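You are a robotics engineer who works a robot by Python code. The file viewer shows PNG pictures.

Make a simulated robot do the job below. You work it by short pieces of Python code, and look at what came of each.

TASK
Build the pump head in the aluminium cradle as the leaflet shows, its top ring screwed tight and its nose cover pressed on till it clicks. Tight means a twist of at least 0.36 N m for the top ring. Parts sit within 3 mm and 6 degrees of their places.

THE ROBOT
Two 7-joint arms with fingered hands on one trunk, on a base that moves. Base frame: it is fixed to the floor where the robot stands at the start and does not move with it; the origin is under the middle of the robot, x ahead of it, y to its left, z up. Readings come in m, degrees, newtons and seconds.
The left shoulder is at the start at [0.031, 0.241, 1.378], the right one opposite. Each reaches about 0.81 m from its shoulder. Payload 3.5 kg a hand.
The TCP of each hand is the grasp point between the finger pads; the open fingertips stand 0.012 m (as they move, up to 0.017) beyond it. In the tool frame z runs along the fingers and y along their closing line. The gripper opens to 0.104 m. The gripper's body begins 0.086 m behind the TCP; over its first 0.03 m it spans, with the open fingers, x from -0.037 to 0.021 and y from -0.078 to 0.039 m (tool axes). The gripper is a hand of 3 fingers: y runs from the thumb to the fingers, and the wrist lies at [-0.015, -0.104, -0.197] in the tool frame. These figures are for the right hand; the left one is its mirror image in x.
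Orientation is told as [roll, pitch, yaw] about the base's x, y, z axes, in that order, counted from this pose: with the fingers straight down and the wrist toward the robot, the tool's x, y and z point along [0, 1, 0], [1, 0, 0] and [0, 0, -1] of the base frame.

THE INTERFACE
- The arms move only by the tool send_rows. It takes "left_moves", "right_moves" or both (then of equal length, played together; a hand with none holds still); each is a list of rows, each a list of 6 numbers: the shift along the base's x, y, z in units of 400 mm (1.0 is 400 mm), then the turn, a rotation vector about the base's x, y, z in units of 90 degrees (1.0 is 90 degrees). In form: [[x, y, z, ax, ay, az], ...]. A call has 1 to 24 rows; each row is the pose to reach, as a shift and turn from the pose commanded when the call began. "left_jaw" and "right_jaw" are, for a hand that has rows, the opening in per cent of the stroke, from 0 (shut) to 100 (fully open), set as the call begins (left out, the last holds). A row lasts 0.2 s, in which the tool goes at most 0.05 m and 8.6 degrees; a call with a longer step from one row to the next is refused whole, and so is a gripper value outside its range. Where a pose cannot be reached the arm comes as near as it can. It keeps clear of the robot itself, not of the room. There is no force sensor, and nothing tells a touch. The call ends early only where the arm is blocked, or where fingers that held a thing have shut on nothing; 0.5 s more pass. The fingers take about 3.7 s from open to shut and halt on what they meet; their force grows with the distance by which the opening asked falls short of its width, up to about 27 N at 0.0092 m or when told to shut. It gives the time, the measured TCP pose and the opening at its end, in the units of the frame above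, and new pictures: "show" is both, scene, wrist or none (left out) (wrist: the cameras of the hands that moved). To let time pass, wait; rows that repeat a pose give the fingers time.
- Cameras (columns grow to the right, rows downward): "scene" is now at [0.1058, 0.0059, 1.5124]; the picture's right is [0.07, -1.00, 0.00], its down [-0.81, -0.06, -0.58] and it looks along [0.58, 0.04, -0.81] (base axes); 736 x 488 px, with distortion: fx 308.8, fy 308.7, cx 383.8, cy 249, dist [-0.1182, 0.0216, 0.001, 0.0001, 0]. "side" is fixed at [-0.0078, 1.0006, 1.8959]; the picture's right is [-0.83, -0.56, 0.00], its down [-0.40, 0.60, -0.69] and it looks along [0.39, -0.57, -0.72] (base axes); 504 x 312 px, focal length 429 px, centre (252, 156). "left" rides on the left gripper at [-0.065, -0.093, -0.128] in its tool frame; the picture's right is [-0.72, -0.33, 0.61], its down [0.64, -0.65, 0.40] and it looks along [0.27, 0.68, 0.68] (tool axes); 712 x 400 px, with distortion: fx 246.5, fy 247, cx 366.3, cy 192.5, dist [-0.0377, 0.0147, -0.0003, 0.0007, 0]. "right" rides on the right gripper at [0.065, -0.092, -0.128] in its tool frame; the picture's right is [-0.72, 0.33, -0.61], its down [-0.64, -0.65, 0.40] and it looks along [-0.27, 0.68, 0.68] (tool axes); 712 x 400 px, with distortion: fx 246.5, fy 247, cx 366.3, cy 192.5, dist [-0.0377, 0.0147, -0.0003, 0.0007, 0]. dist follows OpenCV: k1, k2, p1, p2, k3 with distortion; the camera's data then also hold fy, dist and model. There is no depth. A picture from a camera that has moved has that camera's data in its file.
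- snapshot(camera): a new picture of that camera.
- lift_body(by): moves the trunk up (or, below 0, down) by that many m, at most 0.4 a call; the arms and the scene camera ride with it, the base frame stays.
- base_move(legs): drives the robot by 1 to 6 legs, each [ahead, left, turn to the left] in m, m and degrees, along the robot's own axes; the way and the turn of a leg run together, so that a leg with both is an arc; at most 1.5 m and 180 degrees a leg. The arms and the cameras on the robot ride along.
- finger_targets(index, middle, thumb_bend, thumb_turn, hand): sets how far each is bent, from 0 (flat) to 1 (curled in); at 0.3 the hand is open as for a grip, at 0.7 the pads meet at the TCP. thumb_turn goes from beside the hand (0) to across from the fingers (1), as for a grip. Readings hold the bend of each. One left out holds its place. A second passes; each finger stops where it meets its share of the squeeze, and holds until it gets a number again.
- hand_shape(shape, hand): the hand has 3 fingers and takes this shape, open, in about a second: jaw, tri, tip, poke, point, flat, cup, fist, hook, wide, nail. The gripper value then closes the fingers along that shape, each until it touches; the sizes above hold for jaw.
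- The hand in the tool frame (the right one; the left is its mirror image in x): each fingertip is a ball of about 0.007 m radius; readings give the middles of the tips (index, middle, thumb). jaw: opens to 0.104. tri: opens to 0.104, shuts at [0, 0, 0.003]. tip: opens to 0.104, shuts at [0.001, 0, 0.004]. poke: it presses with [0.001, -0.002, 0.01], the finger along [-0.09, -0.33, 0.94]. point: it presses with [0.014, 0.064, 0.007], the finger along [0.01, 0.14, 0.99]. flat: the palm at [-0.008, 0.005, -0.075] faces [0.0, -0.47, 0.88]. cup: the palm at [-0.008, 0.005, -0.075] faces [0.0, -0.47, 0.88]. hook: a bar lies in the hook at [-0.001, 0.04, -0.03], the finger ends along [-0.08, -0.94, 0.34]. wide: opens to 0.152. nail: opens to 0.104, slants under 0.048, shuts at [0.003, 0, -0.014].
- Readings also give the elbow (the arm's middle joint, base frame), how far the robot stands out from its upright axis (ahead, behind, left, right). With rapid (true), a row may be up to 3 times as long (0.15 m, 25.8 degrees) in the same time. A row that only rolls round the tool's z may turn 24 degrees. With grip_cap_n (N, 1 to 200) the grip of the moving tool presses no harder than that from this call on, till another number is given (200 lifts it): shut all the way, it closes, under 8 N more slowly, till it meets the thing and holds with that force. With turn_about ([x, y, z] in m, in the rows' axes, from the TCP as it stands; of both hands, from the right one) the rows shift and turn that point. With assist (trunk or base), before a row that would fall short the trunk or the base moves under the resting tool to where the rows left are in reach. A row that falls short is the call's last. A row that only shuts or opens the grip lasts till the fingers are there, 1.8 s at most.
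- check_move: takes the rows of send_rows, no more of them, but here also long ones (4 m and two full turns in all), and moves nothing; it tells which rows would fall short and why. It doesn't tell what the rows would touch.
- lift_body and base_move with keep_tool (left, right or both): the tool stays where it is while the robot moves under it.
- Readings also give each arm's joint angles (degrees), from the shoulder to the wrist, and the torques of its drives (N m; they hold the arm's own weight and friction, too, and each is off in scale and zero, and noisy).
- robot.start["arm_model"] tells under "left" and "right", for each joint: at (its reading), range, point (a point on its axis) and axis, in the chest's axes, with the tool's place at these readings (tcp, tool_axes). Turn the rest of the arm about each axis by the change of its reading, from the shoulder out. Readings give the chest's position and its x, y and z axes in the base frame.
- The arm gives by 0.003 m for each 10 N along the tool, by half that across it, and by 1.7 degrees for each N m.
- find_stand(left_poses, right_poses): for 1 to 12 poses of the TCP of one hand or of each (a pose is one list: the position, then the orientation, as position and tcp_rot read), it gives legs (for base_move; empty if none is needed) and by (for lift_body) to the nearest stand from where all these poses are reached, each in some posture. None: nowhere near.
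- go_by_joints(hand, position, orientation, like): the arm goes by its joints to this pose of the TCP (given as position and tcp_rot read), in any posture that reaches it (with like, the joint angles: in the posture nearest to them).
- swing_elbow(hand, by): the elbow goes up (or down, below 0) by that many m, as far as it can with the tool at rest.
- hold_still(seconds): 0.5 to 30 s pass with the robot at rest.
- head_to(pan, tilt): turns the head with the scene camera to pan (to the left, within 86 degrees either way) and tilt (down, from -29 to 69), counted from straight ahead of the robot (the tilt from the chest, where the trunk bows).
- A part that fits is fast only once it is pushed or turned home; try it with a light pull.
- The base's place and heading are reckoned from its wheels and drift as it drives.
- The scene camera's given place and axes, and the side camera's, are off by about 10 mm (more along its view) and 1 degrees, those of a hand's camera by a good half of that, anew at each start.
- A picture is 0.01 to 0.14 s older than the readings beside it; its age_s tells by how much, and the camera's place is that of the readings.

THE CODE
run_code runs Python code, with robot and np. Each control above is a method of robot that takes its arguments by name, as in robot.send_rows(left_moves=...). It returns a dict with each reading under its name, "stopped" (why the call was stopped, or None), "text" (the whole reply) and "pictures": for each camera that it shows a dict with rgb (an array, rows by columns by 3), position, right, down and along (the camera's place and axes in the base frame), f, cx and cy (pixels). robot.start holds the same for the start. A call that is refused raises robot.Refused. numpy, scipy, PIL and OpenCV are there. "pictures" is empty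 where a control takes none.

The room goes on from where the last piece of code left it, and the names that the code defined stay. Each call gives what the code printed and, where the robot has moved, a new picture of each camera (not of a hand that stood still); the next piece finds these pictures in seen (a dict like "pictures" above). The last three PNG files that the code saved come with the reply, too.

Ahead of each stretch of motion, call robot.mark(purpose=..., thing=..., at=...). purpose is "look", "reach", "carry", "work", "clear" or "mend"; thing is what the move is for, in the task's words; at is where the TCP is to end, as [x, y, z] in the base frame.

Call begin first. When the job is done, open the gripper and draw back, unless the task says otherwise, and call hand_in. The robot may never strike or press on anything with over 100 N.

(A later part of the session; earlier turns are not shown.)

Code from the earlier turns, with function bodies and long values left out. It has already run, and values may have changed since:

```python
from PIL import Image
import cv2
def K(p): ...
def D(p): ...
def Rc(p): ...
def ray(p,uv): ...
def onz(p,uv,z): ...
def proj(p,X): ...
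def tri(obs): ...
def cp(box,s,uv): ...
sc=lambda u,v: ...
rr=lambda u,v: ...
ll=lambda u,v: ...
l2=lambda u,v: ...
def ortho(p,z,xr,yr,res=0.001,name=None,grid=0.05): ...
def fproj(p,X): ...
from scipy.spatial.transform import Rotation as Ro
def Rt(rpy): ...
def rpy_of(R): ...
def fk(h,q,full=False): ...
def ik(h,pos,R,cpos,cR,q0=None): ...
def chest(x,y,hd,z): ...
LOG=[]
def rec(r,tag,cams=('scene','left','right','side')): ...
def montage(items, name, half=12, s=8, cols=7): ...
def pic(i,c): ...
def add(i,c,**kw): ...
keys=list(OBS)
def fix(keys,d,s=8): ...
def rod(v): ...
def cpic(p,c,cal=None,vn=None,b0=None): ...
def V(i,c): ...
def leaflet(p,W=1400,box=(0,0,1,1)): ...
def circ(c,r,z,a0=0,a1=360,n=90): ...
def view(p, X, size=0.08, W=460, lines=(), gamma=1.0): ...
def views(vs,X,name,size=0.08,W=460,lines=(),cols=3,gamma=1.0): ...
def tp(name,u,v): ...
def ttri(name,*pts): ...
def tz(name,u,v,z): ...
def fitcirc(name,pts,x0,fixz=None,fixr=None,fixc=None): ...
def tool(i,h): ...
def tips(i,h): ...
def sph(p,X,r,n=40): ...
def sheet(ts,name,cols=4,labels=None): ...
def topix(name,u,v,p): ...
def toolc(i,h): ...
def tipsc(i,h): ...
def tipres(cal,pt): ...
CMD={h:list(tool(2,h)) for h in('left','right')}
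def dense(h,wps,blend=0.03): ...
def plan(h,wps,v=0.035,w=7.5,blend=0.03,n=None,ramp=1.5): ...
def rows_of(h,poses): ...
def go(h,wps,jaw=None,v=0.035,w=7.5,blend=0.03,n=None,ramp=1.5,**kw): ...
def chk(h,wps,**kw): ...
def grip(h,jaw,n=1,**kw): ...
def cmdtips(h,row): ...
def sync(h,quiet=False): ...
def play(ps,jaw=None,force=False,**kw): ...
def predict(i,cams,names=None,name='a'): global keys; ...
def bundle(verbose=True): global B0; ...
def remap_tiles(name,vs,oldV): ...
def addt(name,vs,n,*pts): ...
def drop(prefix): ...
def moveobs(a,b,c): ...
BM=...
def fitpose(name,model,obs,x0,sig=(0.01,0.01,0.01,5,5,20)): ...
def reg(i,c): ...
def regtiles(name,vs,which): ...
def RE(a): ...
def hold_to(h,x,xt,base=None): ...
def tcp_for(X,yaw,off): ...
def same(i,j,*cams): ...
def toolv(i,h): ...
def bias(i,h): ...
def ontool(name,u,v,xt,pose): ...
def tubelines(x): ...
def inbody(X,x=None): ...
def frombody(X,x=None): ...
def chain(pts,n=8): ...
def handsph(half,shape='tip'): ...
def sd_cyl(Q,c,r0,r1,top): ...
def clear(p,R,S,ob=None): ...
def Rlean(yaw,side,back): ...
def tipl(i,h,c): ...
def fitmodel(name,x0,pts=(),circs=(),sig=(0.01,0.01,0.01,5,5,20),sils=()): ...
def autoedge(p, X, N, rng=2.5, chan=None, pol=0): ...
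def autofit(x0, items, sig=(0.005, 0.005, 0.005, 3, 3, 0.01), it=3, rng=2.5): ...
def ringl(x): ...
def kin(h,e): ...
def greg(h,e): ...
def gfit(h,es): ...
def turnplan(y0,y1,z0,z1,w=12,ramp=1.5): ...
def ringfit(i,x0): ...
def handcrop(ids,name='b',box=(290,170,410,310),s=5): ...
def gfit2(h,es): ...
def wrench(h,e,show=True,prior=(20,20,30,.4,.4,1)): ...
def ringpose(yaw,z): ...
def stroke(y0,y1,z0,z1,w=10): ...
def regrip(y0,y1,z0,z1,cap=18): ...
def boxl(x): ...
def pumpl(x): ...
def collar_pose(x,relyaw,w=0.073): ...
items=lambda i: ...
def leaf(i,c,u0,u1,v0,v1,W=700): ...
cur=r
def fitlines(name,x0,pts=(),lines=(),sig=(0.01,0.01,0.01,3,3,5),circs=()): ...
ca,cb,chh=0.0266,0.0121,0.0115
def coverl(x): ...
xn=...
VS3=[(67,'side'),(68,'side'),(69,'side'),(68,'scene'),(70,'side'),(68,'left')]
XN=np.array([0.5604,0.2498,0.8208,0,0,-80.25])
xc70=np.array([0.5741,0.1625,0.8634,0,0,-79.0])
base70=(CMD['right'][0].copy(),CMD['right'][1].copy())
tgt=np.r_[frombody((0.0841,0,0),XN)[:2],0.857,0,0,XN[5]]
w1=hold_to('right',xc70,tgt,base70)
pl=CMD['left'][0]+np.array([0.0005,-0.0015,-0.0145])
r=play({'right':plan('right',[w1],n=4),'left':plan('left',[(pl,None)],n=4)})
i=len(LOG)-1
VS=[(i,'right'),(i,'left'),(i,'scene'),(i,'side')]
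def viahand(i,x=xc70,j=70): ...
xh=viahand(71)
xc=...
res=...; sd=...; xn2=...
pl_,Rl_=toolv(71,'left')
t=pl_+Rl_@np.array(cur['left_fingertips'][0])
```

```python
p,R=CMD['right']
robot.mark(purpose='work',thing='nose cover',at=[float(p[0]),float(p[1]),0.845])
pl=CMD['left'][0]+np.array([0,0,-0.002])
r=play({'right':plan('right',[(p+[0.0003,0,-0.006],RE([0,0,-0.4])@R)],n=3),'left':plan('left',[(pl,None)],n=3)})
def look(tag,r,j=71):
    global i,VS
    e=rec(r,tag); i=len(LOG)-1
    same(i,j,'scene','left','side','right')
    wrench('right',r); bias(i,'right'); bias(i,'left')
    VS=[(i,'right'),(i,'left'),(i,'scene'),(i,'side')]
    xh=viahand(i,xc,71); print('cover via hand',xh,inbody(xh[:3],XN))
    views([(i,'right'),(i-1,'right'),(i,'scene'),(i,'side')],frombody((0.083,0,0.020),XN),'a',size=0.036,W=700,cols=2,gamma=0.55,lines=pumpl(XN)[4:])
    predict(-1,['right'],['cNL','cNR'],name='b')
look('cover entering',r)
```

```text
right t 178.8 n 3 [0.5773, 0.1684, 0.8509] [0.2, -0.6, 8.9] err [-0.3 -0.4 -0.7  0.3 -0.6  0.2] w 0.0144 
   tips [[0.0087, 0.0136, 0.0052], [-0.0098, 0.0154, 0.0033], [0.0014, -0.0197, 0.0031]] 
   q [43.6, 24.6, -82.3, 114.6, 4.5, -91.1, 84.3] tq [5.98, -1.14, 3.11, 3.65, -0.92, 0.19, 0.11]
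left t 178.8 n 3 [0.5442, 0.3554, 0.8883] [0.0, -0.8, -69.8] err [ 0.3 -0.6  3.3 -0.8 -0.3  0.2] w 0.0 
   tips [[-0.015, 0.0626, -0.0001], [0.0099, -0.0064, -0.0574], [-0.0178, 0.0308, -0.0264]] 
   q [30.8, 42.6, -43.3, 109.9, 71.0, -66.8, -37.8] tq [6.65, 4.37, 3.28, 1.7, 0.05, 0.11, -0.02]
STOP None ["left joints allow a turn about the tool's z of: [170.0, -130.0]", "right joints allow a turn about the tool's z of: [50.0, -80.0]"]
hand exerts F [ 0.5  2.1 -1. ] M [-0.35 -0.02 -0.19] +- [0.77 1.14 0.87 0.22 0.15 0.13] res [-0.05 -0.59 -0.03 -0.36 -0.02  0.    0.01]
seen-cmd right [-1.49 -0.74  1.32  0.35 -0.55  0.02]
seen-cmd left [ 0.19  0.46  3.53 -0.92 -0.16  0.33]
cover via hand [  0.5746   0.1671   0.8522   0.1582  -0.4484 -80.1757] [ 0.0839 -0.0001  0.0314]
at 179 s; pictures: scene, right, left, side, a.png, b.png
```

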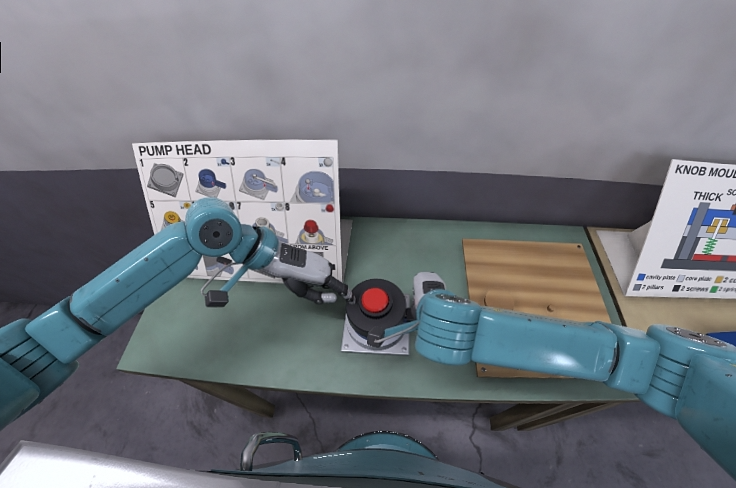

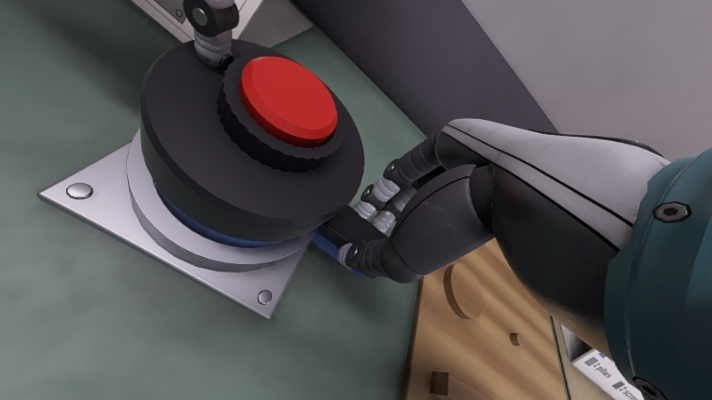

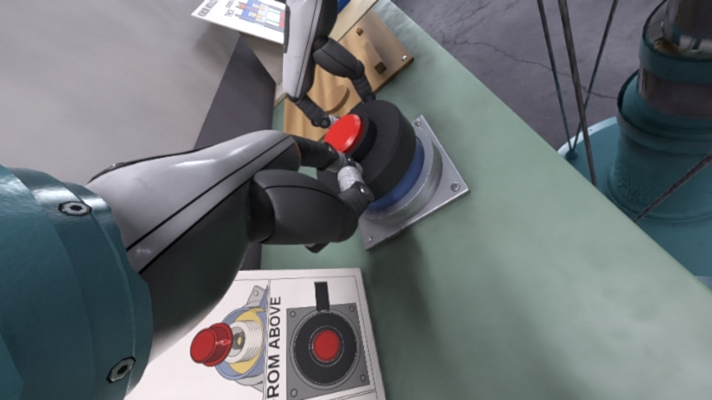

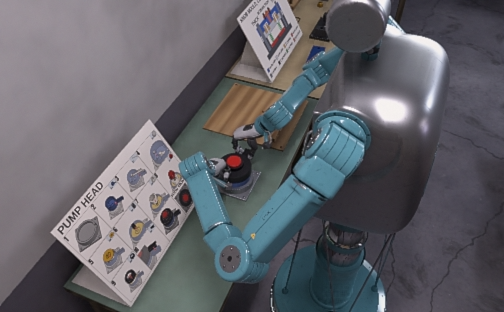

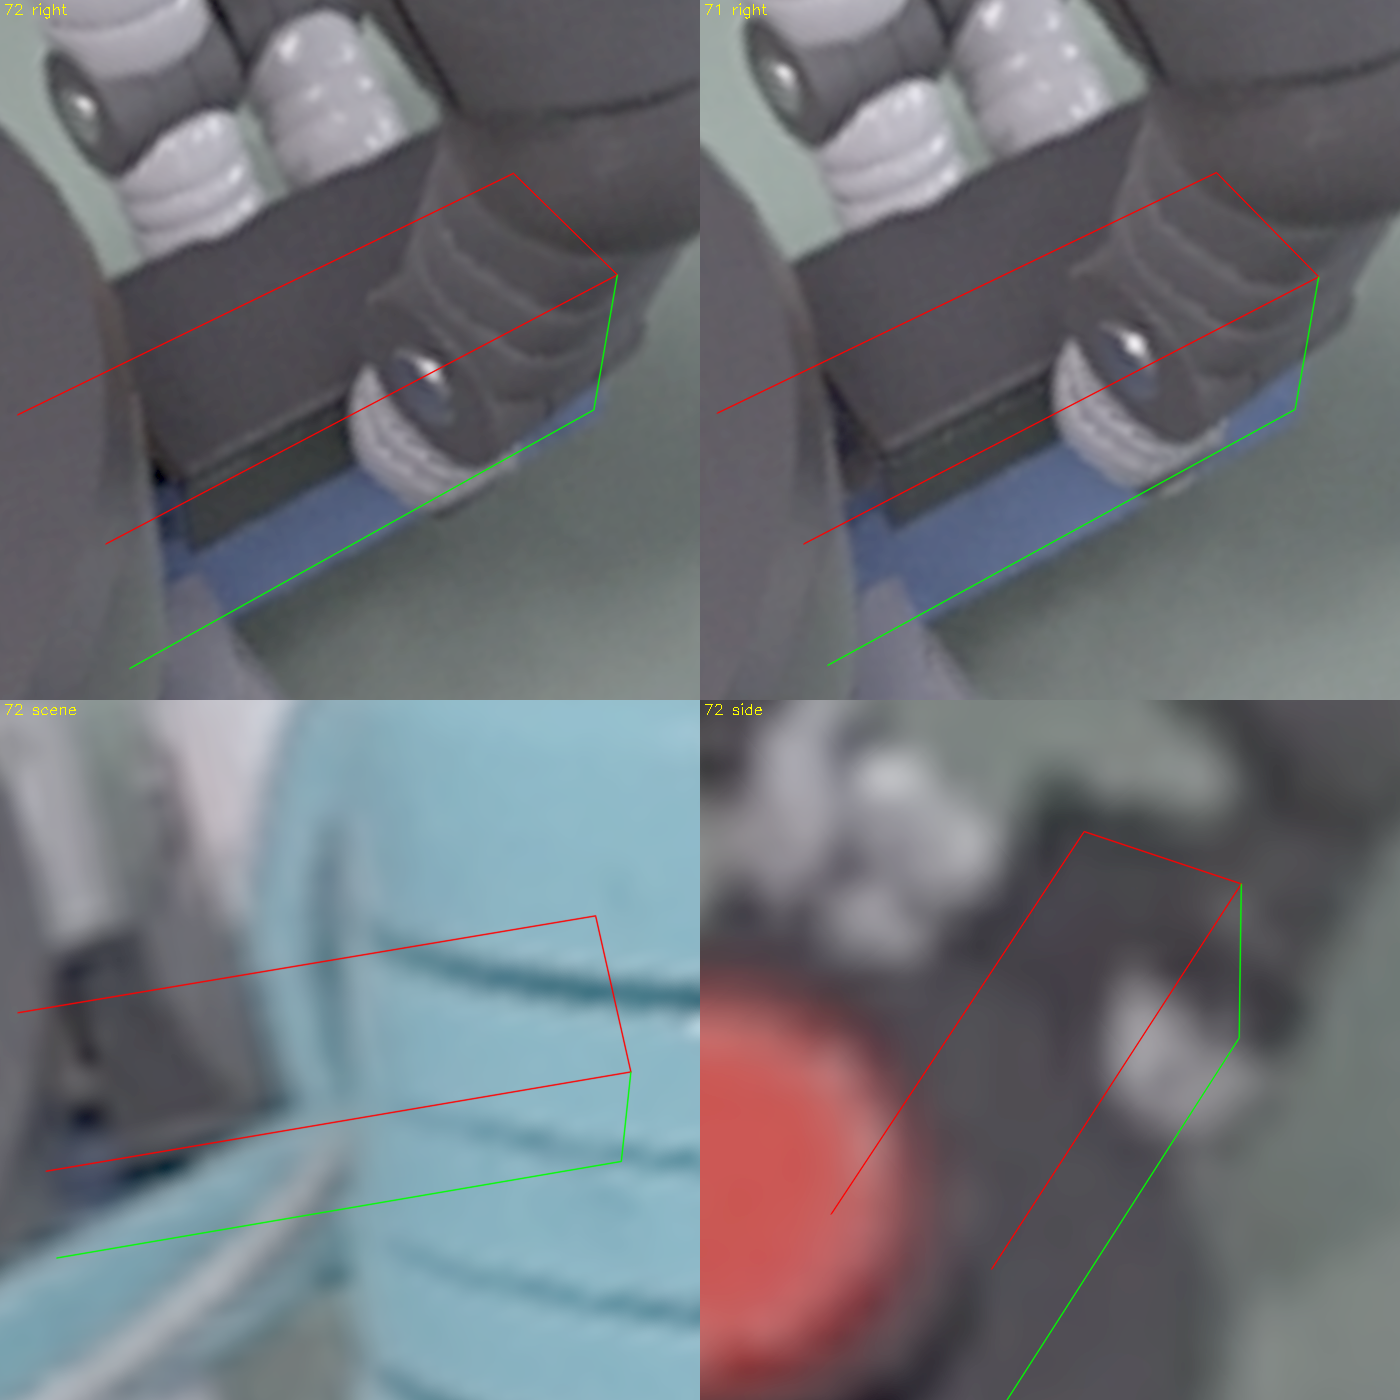

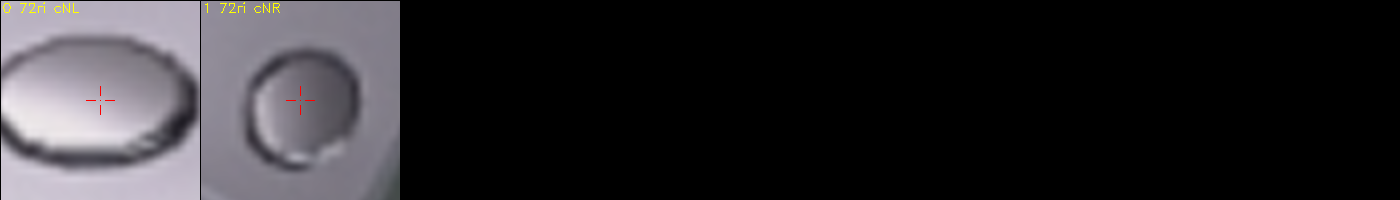

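```python
fix(keys,{0:(-8,-2),1:(4,5)}); reg(72,'right'); bias(72,'right'); print(inbody(viahand(72,xc,71)[:3],XN))
p,R=CMD['right']
r=go('right',[(p+[0,0,-0.007],None)],n=4)
look('cover down',r,72)
```

```text
reg 72 right [ 0.1  0.4 -1.3] [-0.02 -0.    0.02] [ 0.1  0.  -0.1 -0. ]
seen-cmd right [-1.08 -0.47  0.27  0.34 -0.56  0.05]
[0.0837 0.0004 0.0304]
right t 180.0 n 4 [0.577, 0.1687, 0.8468] [0.3, -0.7, 8.8] err [-0.6 -0.1  2.2  0.4 -0.6  0.1] w 0.0145 
   tips [[0.0064, 0.013, 0.0051], [-0.01, 0.0142, 0.0037], [0.0006, -0.0203, 0.0038]] 
   q [43.1, 24.5, -82.5, 113.7, 3.7, -90.0, 84.5] tq [4.85, 0.09, 2.4, 2.62, -0.31, -0.2, 0.0]
STOP None ["right joints allow a turn about the tool's z of: [40.0, -80.0]"]
hand exerts F [ 0.5  1.3 -4.4] M [-0.52  0.12 -0.25] +- [0.77 1.14 0.87 0.22 0.15 0.13] res [-1.68  0.35 -0.88 -1.52  0.49 -0.43 -0.1 ]
seen-cmd right [-0.14  0.7   0.59  0.46 -0.69 -0.01]
seen-cmd left [ 0.16  0.38  3.11 -0.92 -0.15  0.41]
cover via hand [  0.5759   0.1685   0.8445   0.313   -0.3615 -80.2017] [0.0827 0.0015 0.0237]
at 180 s; pictures: scene, right, side, a.png, b.png
```

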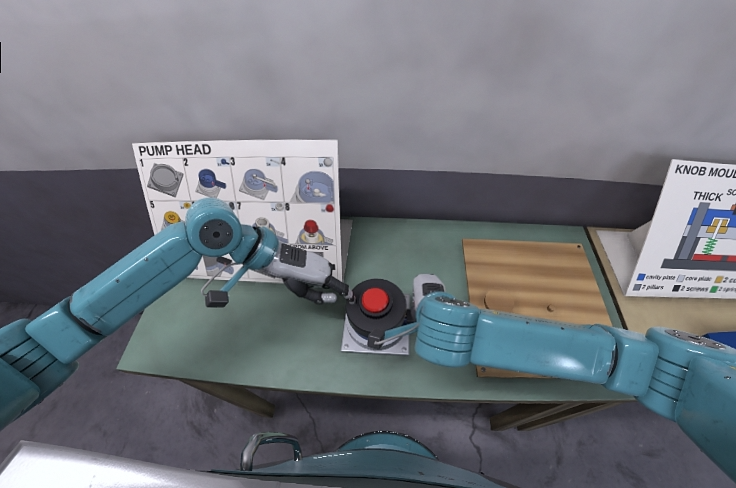

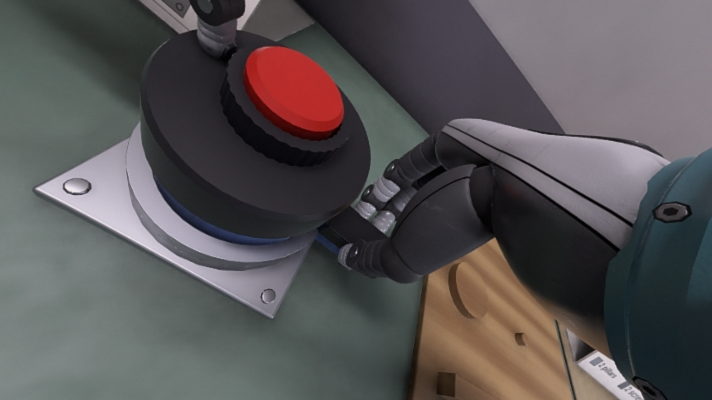

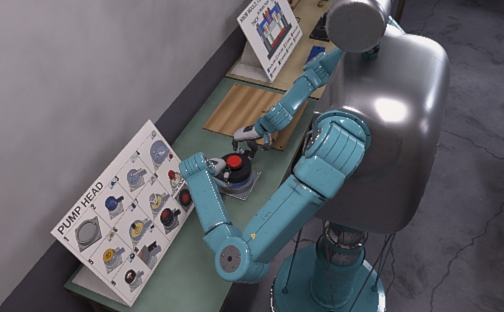

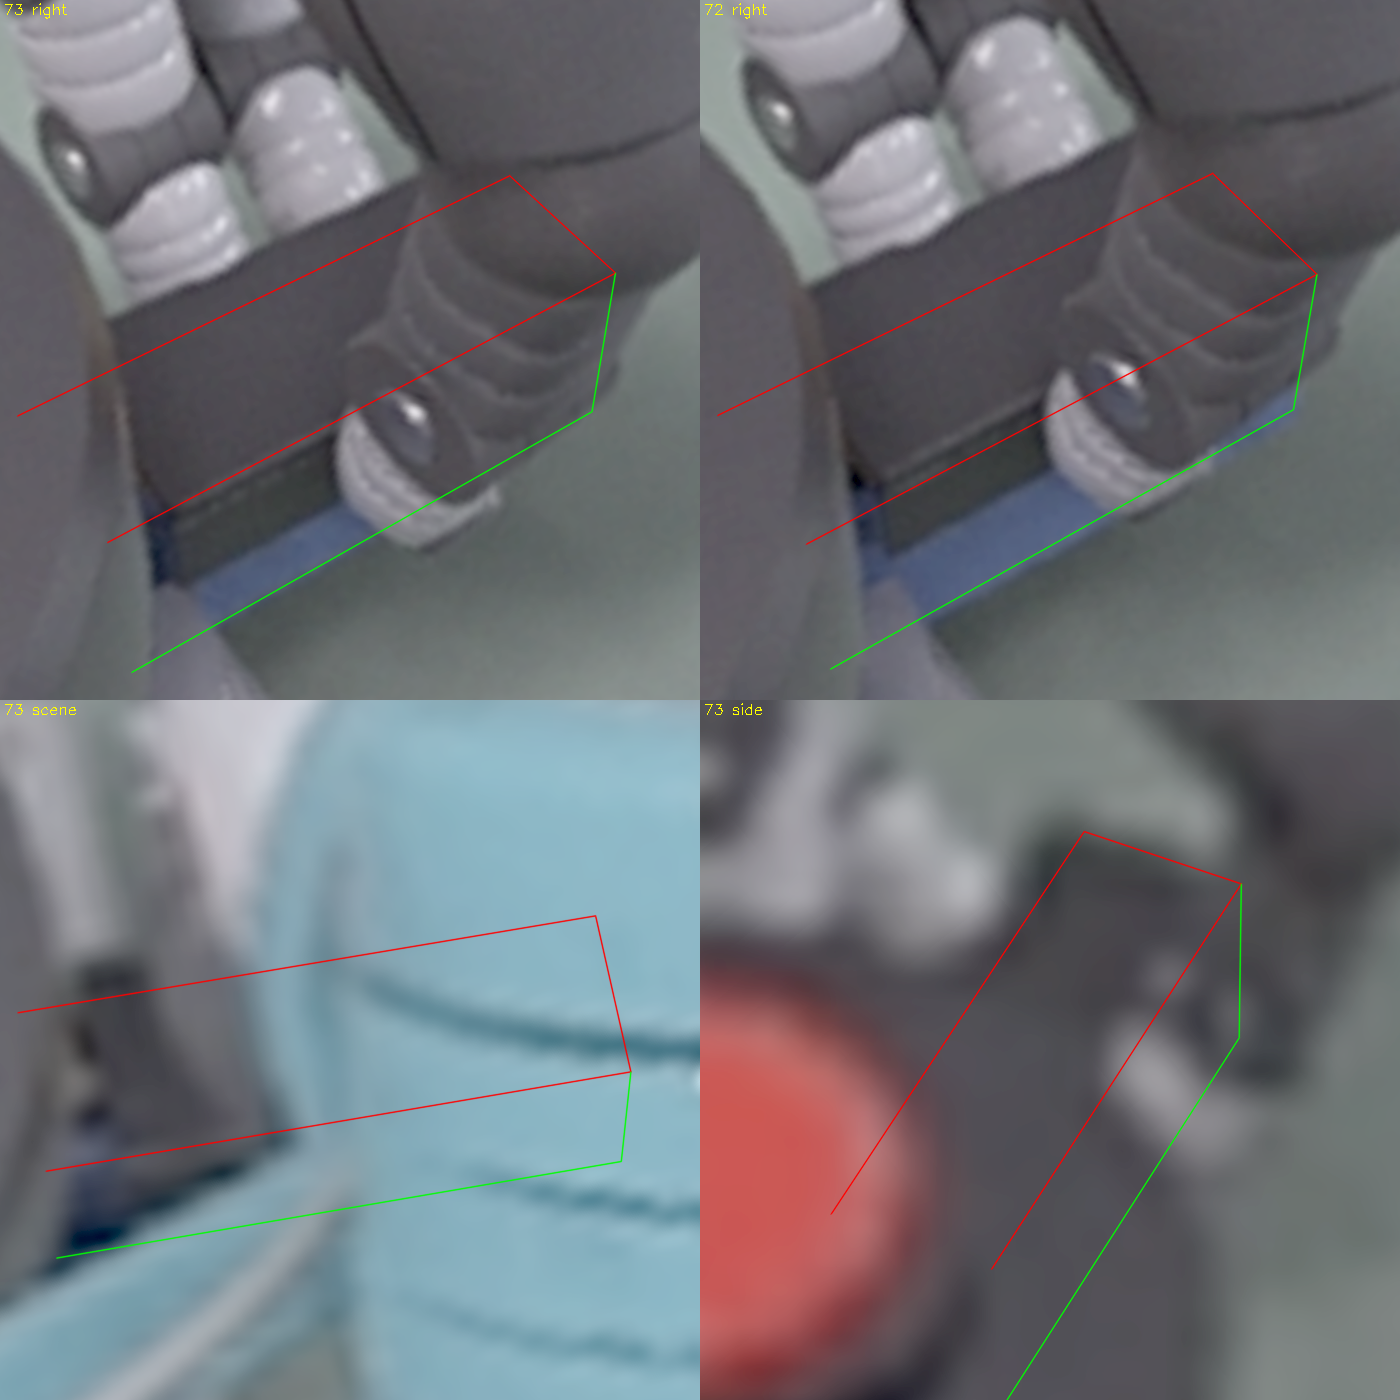

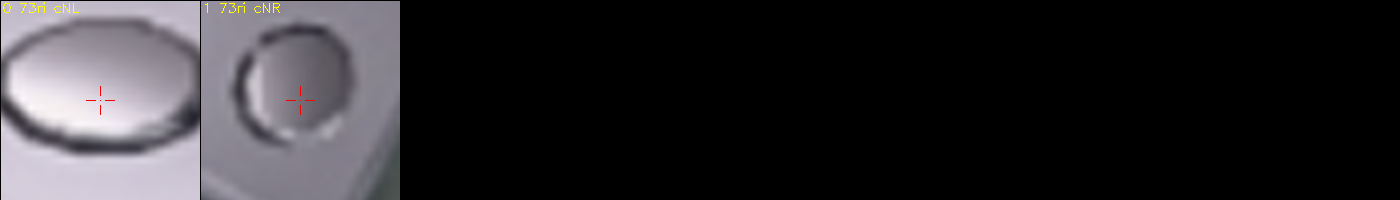

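```python
fix(keys,{0:(4,-17),1:(-2,-19)})
vs_=[(73,'right'),(72,'right'),(73,'scene'),(73,'side')]
regtiles('a',vs_,[(73,'right')]); bias(73,'right'); xh=viahand(73,xc,71); print(xh,inbody(xh[:3],XN))
x73,res,sd=fitlines('a',xh,pts=[((-ca,-cb,0),[(166,514)]),((-ca,cb,0),[(78,965)])],
  lines=[((0,cb,0),0,[(112,320),(415,177)]),((0,-cb,-chh),0,[(200,579),(338,504)]),((-ca,-cb,0),2,[(177,570)])],sig=(.001,.003,.003,.5,.5,.5))
print(x73,res,sd,inbody(x73[:3],XN))
```

```text
reg 73 right [-0.6 -0.5 -0.9] [-0.1   0.01  0.02] [ 0.1 -0.  -0.1  0.1]
seen-cmd right [-1.06 -0.35  0.91  0.42 -0.64 -0.06]
[  0.575    0.1675   0.8448   0.2604  -0.3934 -80.2565] [0.0836 0.0004 0.024 ]
[  0.5748   0.1677   0.8454   0.1542  -0.3142 -80.4841] [ 0.2  0.  -0.3 -0.4  0.   0.1 -0.5  0.2 -0.2  0.  -0.1] [0.0007 0.0002 0.0009 0.484  0.457  0.4109] [0.0833 0.0003 0.0246]
at 180 s; pictures: none, as the robot has not moved
```

```python
p,R=CMD['right']
robot.mark(purpose='work',thing='nose cover',at=[float(p[0]),float(p[1]),0.845])
pl=CMD['left'][0]+np.array([0,0,-0.0015])
r=play({'right':plan('right',[(p+[0,-0.0004,-0.008],None)],n=4),'left':plan('left',[(pl,None)],n=1)*4})
look('cover pressed',r,73)
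```

```text
right t 181.6 n 4 [0.577, 0.1693, 0.8441] [0.7, -0.9, 8.8] err [-0.6  0.9  7.5  0.8 -0.8  0.1] w 0.0153 
   tips [[0.0075, 0.013, 0.004], [-0.0097, 0.0132, 0.0032], [0.0015, -0.0209, 0.0034]] 
   q [42.8, 24.5, -82.4, 113.3, 3.4, -89.5, 84.5] tq [2.8, 2.13, 0.23, 0.4, 1.09, 0.25, -0.09]
left t 181.6 n 4 [0.5452, 0.3562, 0.8871] [0.0, -1.1, -69.7] err [ 1.3  0.2  3.6 -1.  -0.4  0.3] w 0.0001 
   tips [[-0.0144, 0.0633, 0.0003], [0.0099, -0.0064, -0.0574], [-0.0178, 0.0308, -0.0264]] 
   q [30.5, 42.6, -43.2, 109.7, 71.1, -66.3, -38.1] tq [6.35, 4.66, 2.58, 1.55, -0.14, -0.32, -0.04]
STOP None ["left joints allow a turn about the tool's z of: [170.0, -140.0]", "right joints allow a turn about the tool's z of: [50.0, -80.0]"]
hand exerts F [  2.4   2.  -16.9] M [-0.03  0.34  0.17] +- [0.77 1.14 0.88 0.22 0.15 0.13] res [-4.72  1.9  -3.55 -3.97  1.66  0.07 -0.19]
seen-cmd right [-0.9   0.73  8.28  0.72 -0.71 -0.07]
seen-cmd left [ 0.69 -0.06  3.26 -1.13 -0.4   0.48]
cover via hand [  0.5752   0.1682   0.8442   0.3809  -0.1085 -80.26  ] [0.0829 0.0007 0.0234]
at 182 s; pictures: scene, side, a.png, b.png
```

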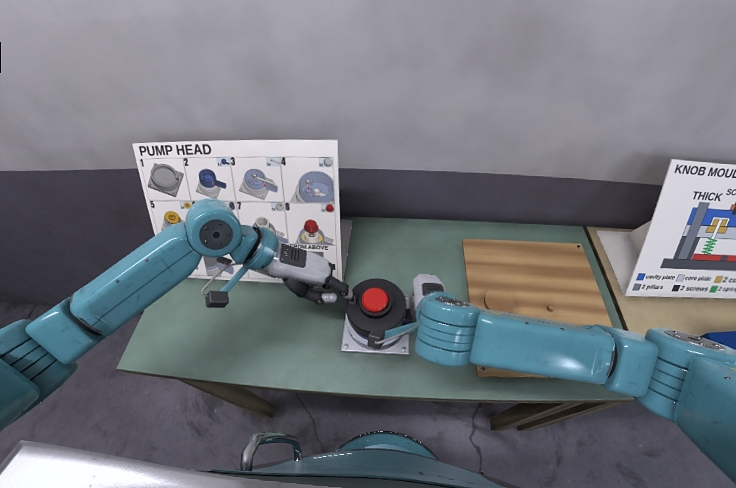

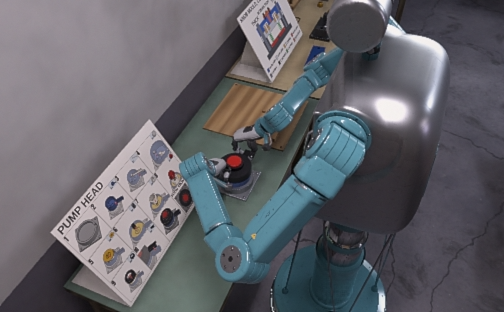

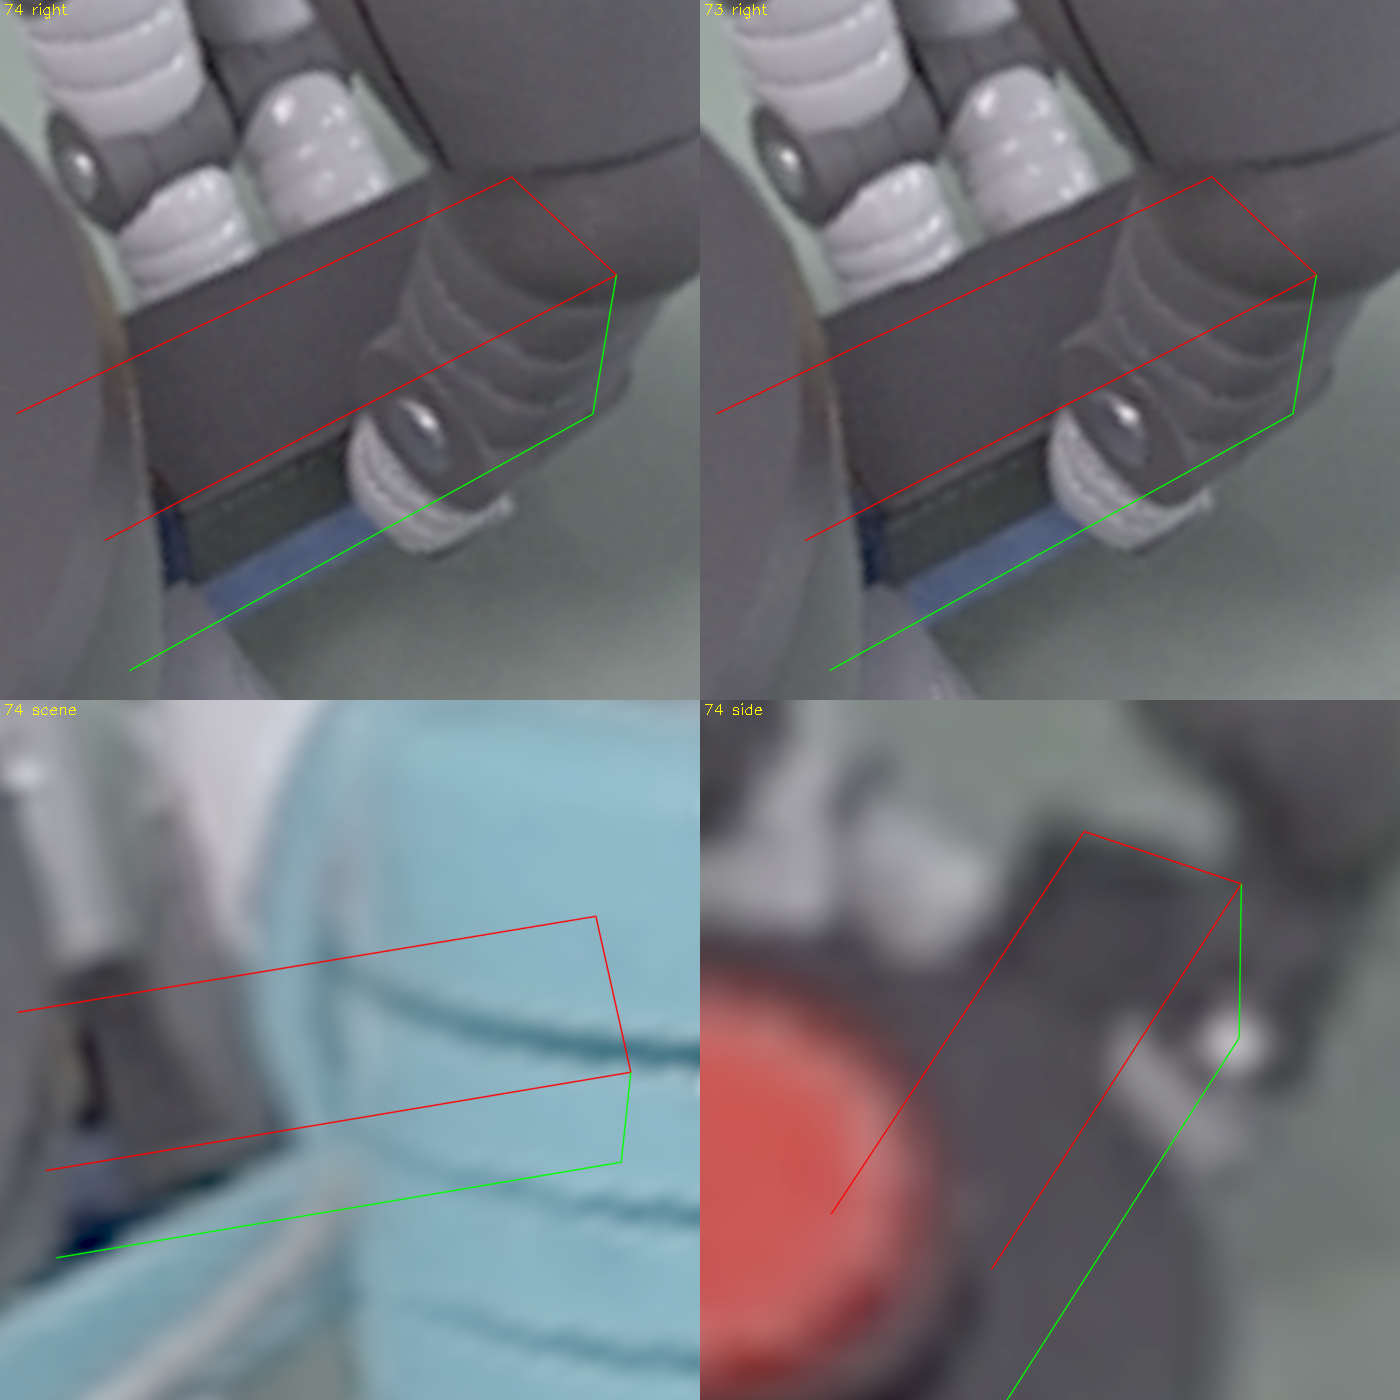

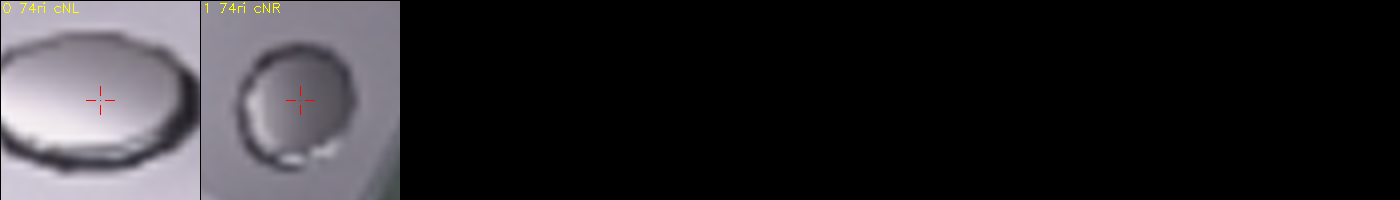

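```python
fix(keys,{0:(-5,-1),1:(-1,3)}); reg(74,'right'); print(inbody(viahand(74,xc,71)[:3],XN))
p,R=CMD['right']; print(p)
robot.mark(purpose='work',thing='nose cover (light pull to check the click)',at=[float(p[0]),float(p[1]),0.850])
r=go('right',[(np.array([p[0],p[1]+0.0005,0.8505]),None)],n=4)
look('cover pulled',r,73)
```

```text
reg 74 right [-0.4 -0.5 -1.2] [-0.06  0.   -0.03] [ 0.   0.1 -0.1 -0. ]
[0.0829 0.001  0.0232]
[0.5776 0.1684 0.8366]
right t 182.7 n 4 [0.5774, 0.1682, 0.8488] [0.2, -0.5, 8.6] err [-0.2 -0.7 -1.7  0.3 -0.5 -0.1] w 0.0164 
   tips [[0.0075, 0.013, 0.004], [-0.0097, 0.0132, 0.0032], [0.0015, -0.0209, 0.0034]] 
   q [43.0, 24.5, -81.9, 114.1, 3.9, -90.8, 84.1] tq [6.41, -0.68, 3.28, 5.32, -0.84, -0.17, -0.09]
STOP None ["right joints allow a turn about the tool's z of: [50.0, -80.0]"]
hand exerts F [-3.1 -2.6  6. ] M [-0.11  0.02  0.08] +- [0.77 1.14 0.87 0.22 0.15 0.13] res [ 0.63 -0.24  0.21  1.44  0.04 -0.39 -0.19]
seen-cmd right [-1.05 -2.63 -2.08  0.2  -0.54 -0.23]
seen-cmd left [ 0.91  0.31  4.78 -1.26 -0.32  0.39]
cover via hand [  0.575    0.1653   0.8477   0.1173  -0.5906 -80.4234] [0.0857 0.0001 0.0269]
at 183 s; pictures: scene, right, side, a.png, b.png
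```

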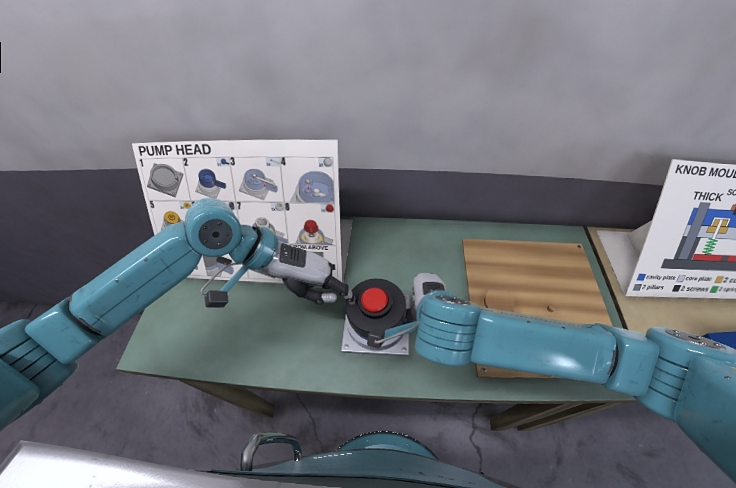

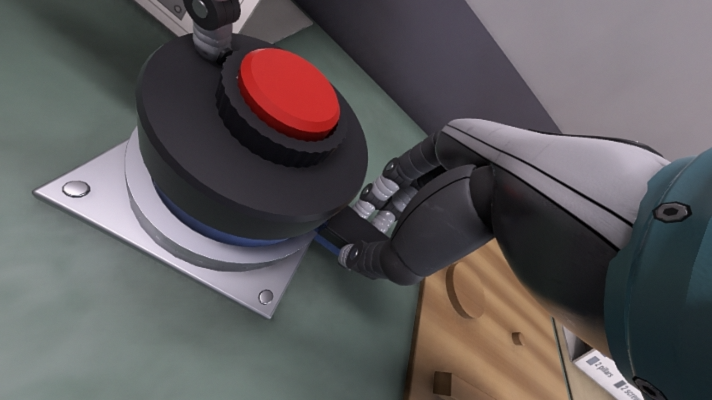

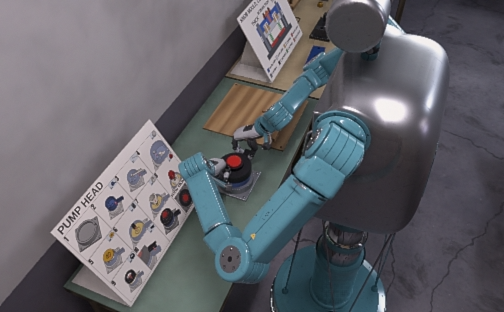

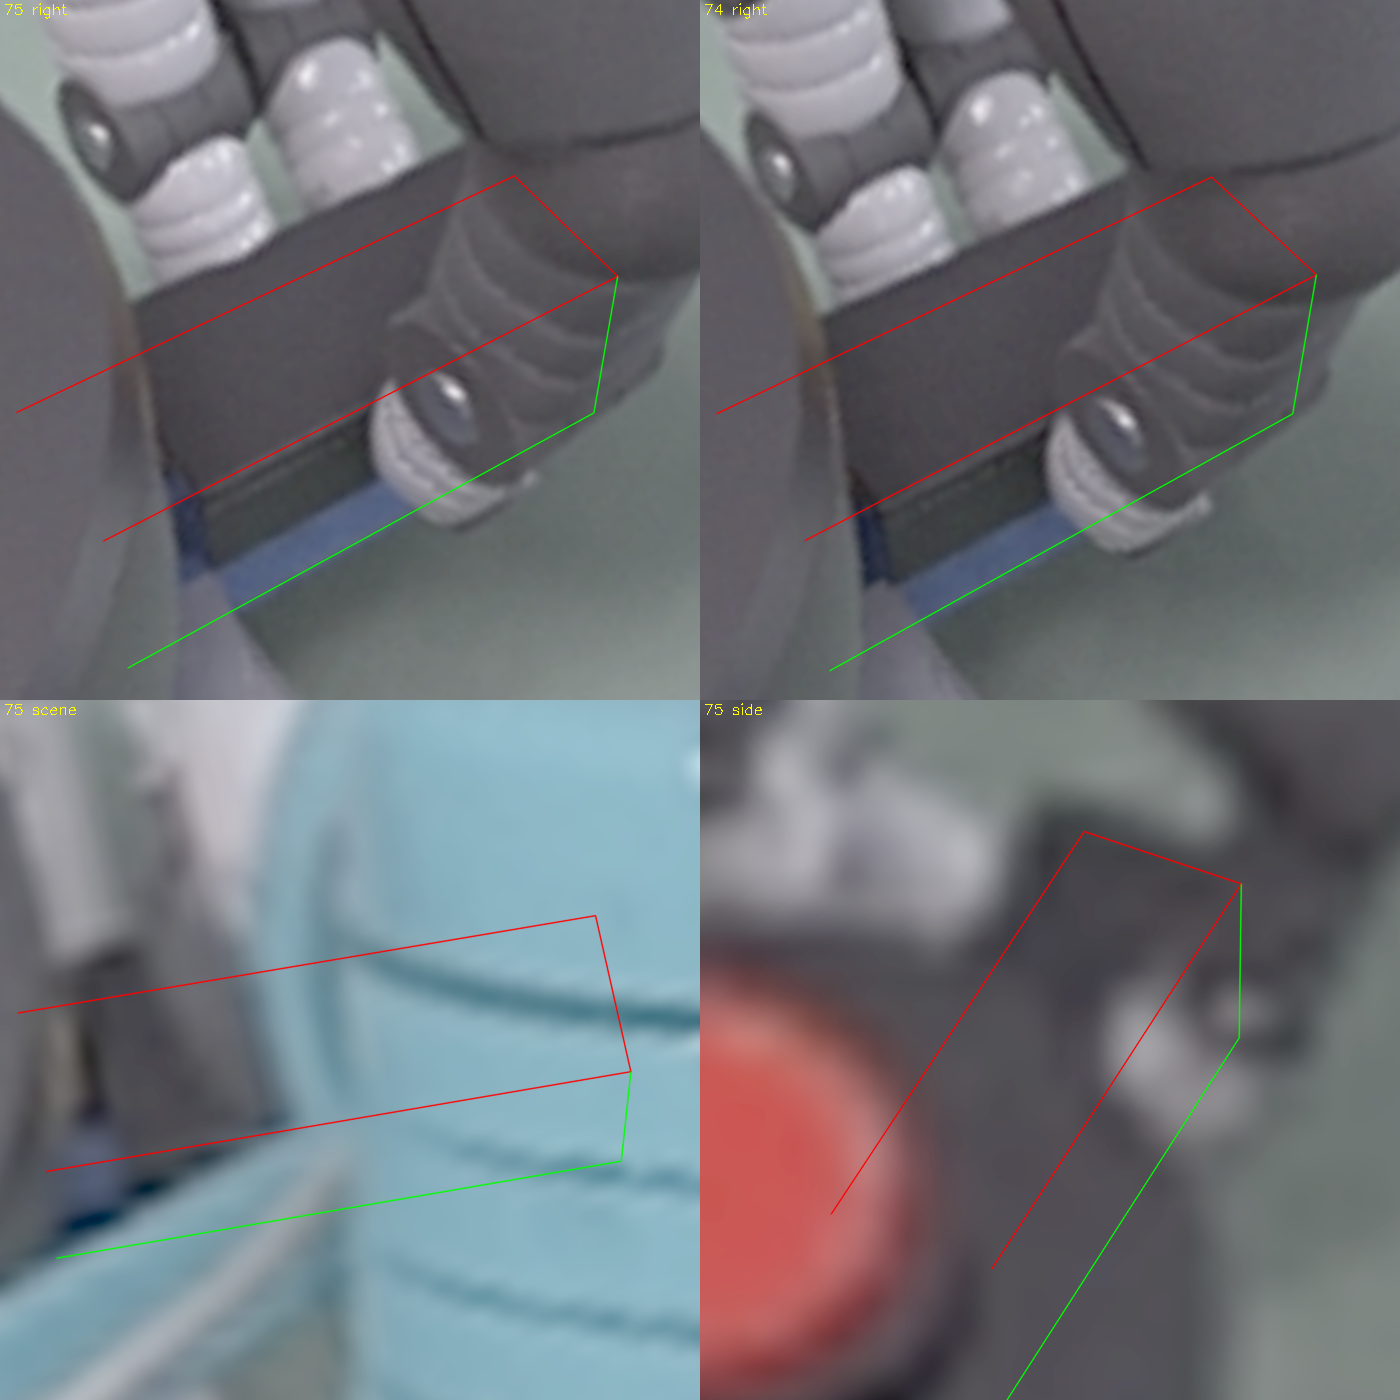

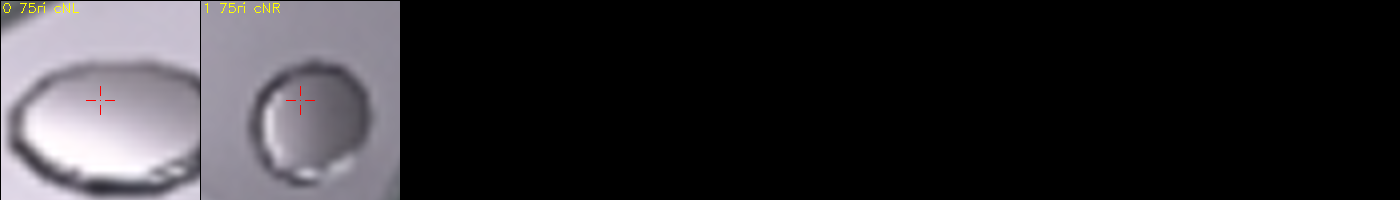

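```python
ims=[]
for k in (72,73,74,75):
    im=pic(k,'right')['rgb'][200:280,305:375].astype(float)
    im=(255*(im/255)**0.55).astype(np.uint8); im=cv2.resize(im,None,fx=10,fy=10,interpolation=cv2.INTER_CUBIC); cv2.putText(im,str(k),(5,20),0,0.7,(255,255,0),1); ims.append(im)
    a=pic(k,'right')['rgb'].astype(float); bl=(a[...,2]-a[...,1])/(a.sum(-1)+1)
    out=[]
    for col in (326,329,332,335):
        seg=np.clip(bl[228:268,col],0,None); w=seg/seg.max(); out.append((round(float(w.sum()),1),round(float((w*np.arange(228,268)).sum()/w.sum()),1)))
    print(k,out)
Image.fromarray(np.vstack([np.hstack(ims[:2]),np.hstack(ims[2:])])).save('a.png')
```

```text
72 [(15.7, 244.0), (14.7, 246.6), (15.6, 248.0), (15.1, 249.3)]
73 [(11.0, 241.3), (10.0, 243.3), (9.7, 245.6), (11.3, 246.5)]
74 [(10.6, 240.2), (9.8, 243.4), (10.0, 244.8), (10.5, 246.3)]
75 [(10.1, 241.8), (9.9, 243.5), (11.3, 244.6), (11.2, 246.4)]
at 183 s; pictures: a.png
```

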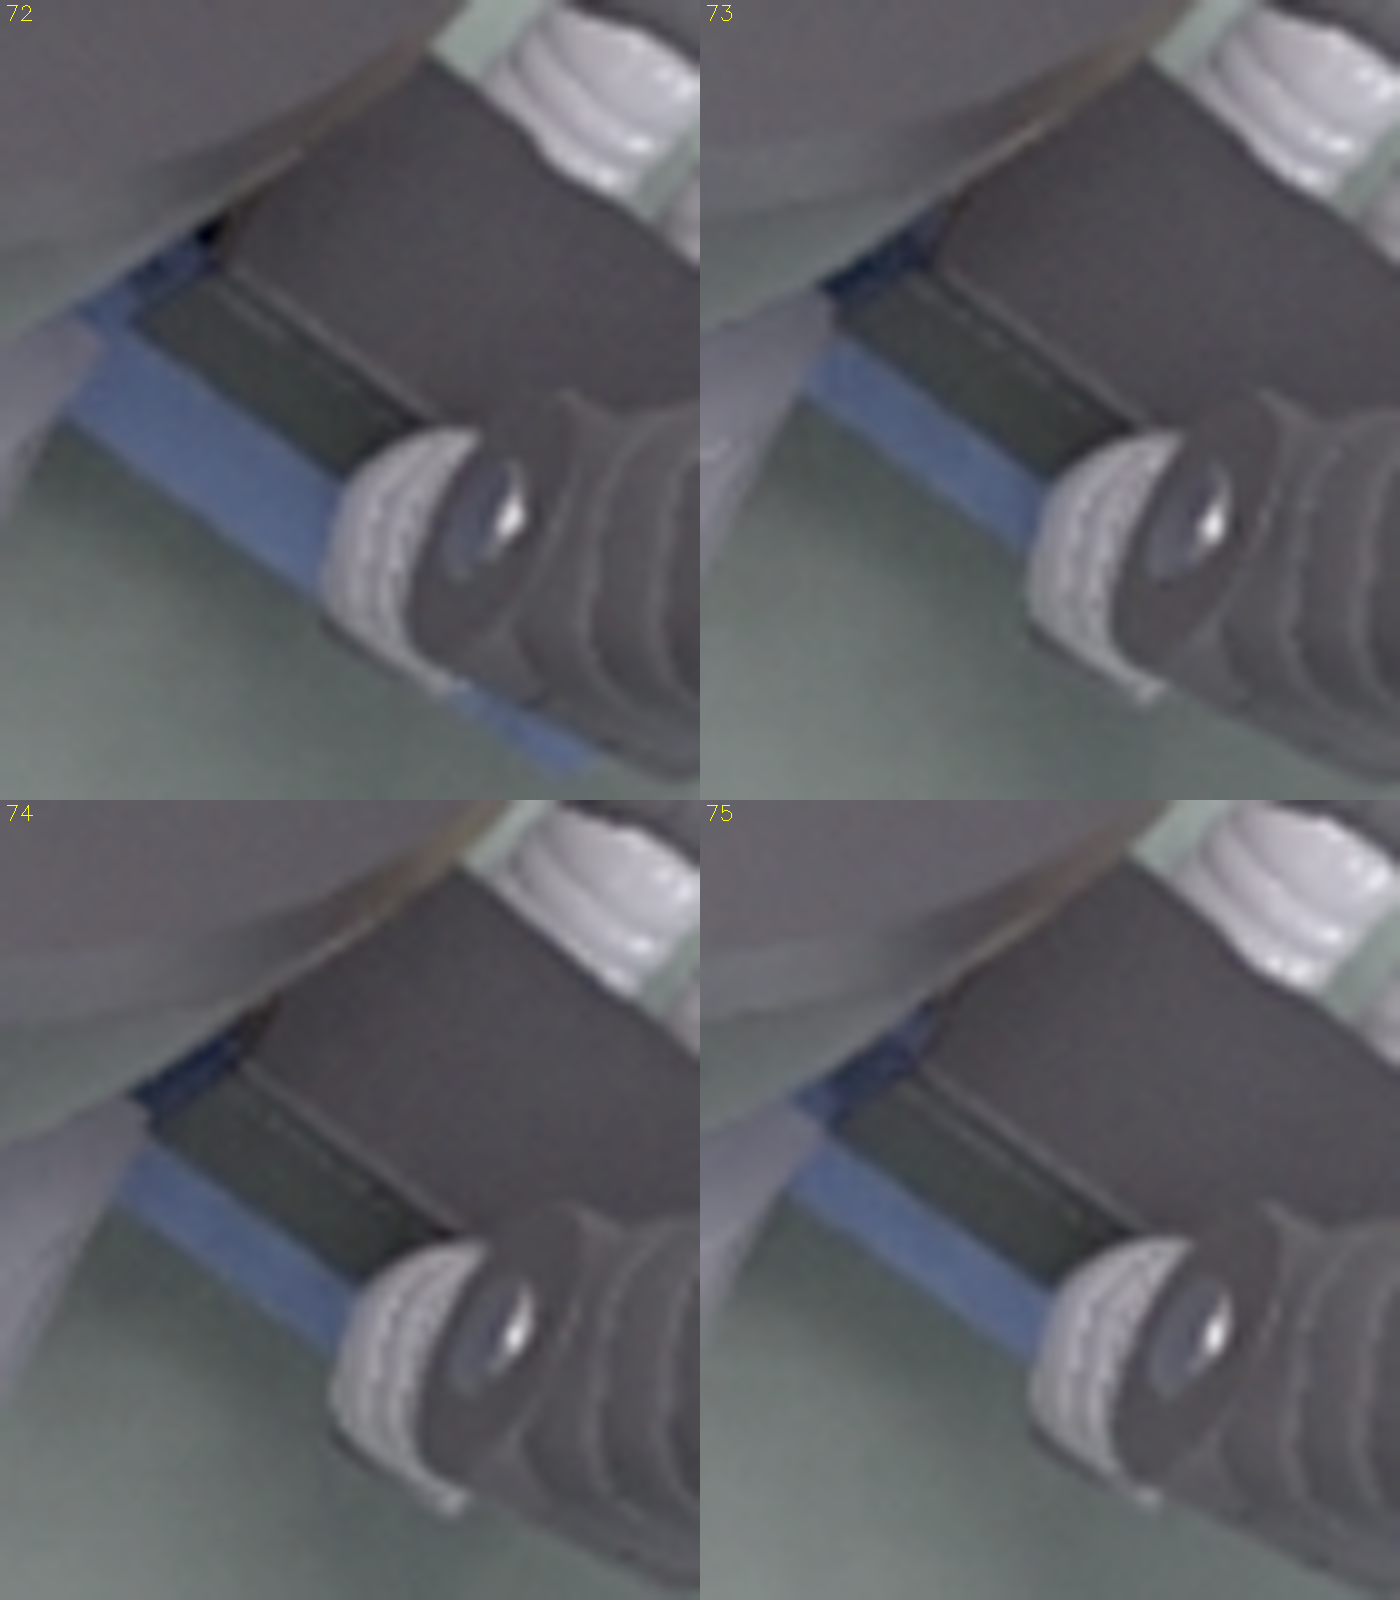

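```python
p,R=CMD['right']
robot.mark(purpose='work',thing='nose cover',at=[float(p[0]),float(p[1]),0.845])
r=go('right',[(np.array([p[0],p[1]-0.0003,0.8432]),None)],n=3)
wrench('right',r)
robot.mark(purpose='clear',thing='nose cover',at=[float(p[0]),float(p[1]),0.845])
r=grip('right',52)
e=rec(r,'cover released'); i=len(LOG)-1
same(i,73,'scene','left','side','right')
wrench('right',r); bias(i,'right'); bias(i,'left')
VS=[(i,'right'),(i,'left'),(i,'scene'),(i,'side')]
views(VS,frombody((0.04,0,0.03),XN),'a',size=0.09,W=700,cols=2,gamma=0.6,lines=pumpl(XN)[2:])
```

```text
right t 183.6 n 3 [0.5779, 0.1686, 0.8467] [0.3, -0.7, 8.7] err [ 0.3  0.   3.5  0.4 -0.6 -0. ] w 0.0164 
   tips [[0.0075, 0.013, 0.004], [-0.0097, 0.0132, 0.0032], [0.0015, -0.0209, 0.0034]] 
   q [42.6, 24.5, -82.1, 113.5, 3.4, -90.1, 84.2] tq [4.78, 0.06, 2.22, 3.01, -0.24, 0.47, -0.01]
STOP None ["right joints allow a turn about the tool's z of: [40.0, -80.0]"]
hand exerts F [ 1.1  1.1 -5.8] M [0.1  0.15 0.22] +- [0.77 1.14 0.88 0.22 0.15 0.13] res [-1.75  0.33 -1.07 -1.11  0.55  0.31 -0.11]
right t 185.2 n 1 [0.5772, 0.1683, 0.8436] [0.2, -0.6, 8.8] err [-0.4 -0.3  0.4  0.3 -0.6  0.1] w 0.0529 
   tips [[0.0055, 0.0333, 0.0043], [-0.011, 0.0338, 0.0036], [-0.0002, -0.035, 0.0034]] 
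   q [42.5, 24.5, -82.2, 113.2, 3.4, -89.7, 84.1] tq [6.21, -0.8, 2.99, 4.2, -0.81, 0.12, 0.08]
STOP None ["right joints allow a turn about the tool's z of: [40.0, -80.0]"]
hand exerts F [-0.6  0.4  0.9] M [-0.18  0.03 -0.08] +- [0.77 1.14 0.88 0.22 0.15 0.13] res [ 0.38 -0.32 -0.12  0.18  0.07 -0.07 -0.02]
seen-cmd right [-1.45 -2.27 -0.62  0.34 -0.52  0.03]
seen-cmd left [ 1.67 -1.4   4.76 -1.34 -0.25  0.31]
at 185 s; pictures: scene, right, side, a.png
```

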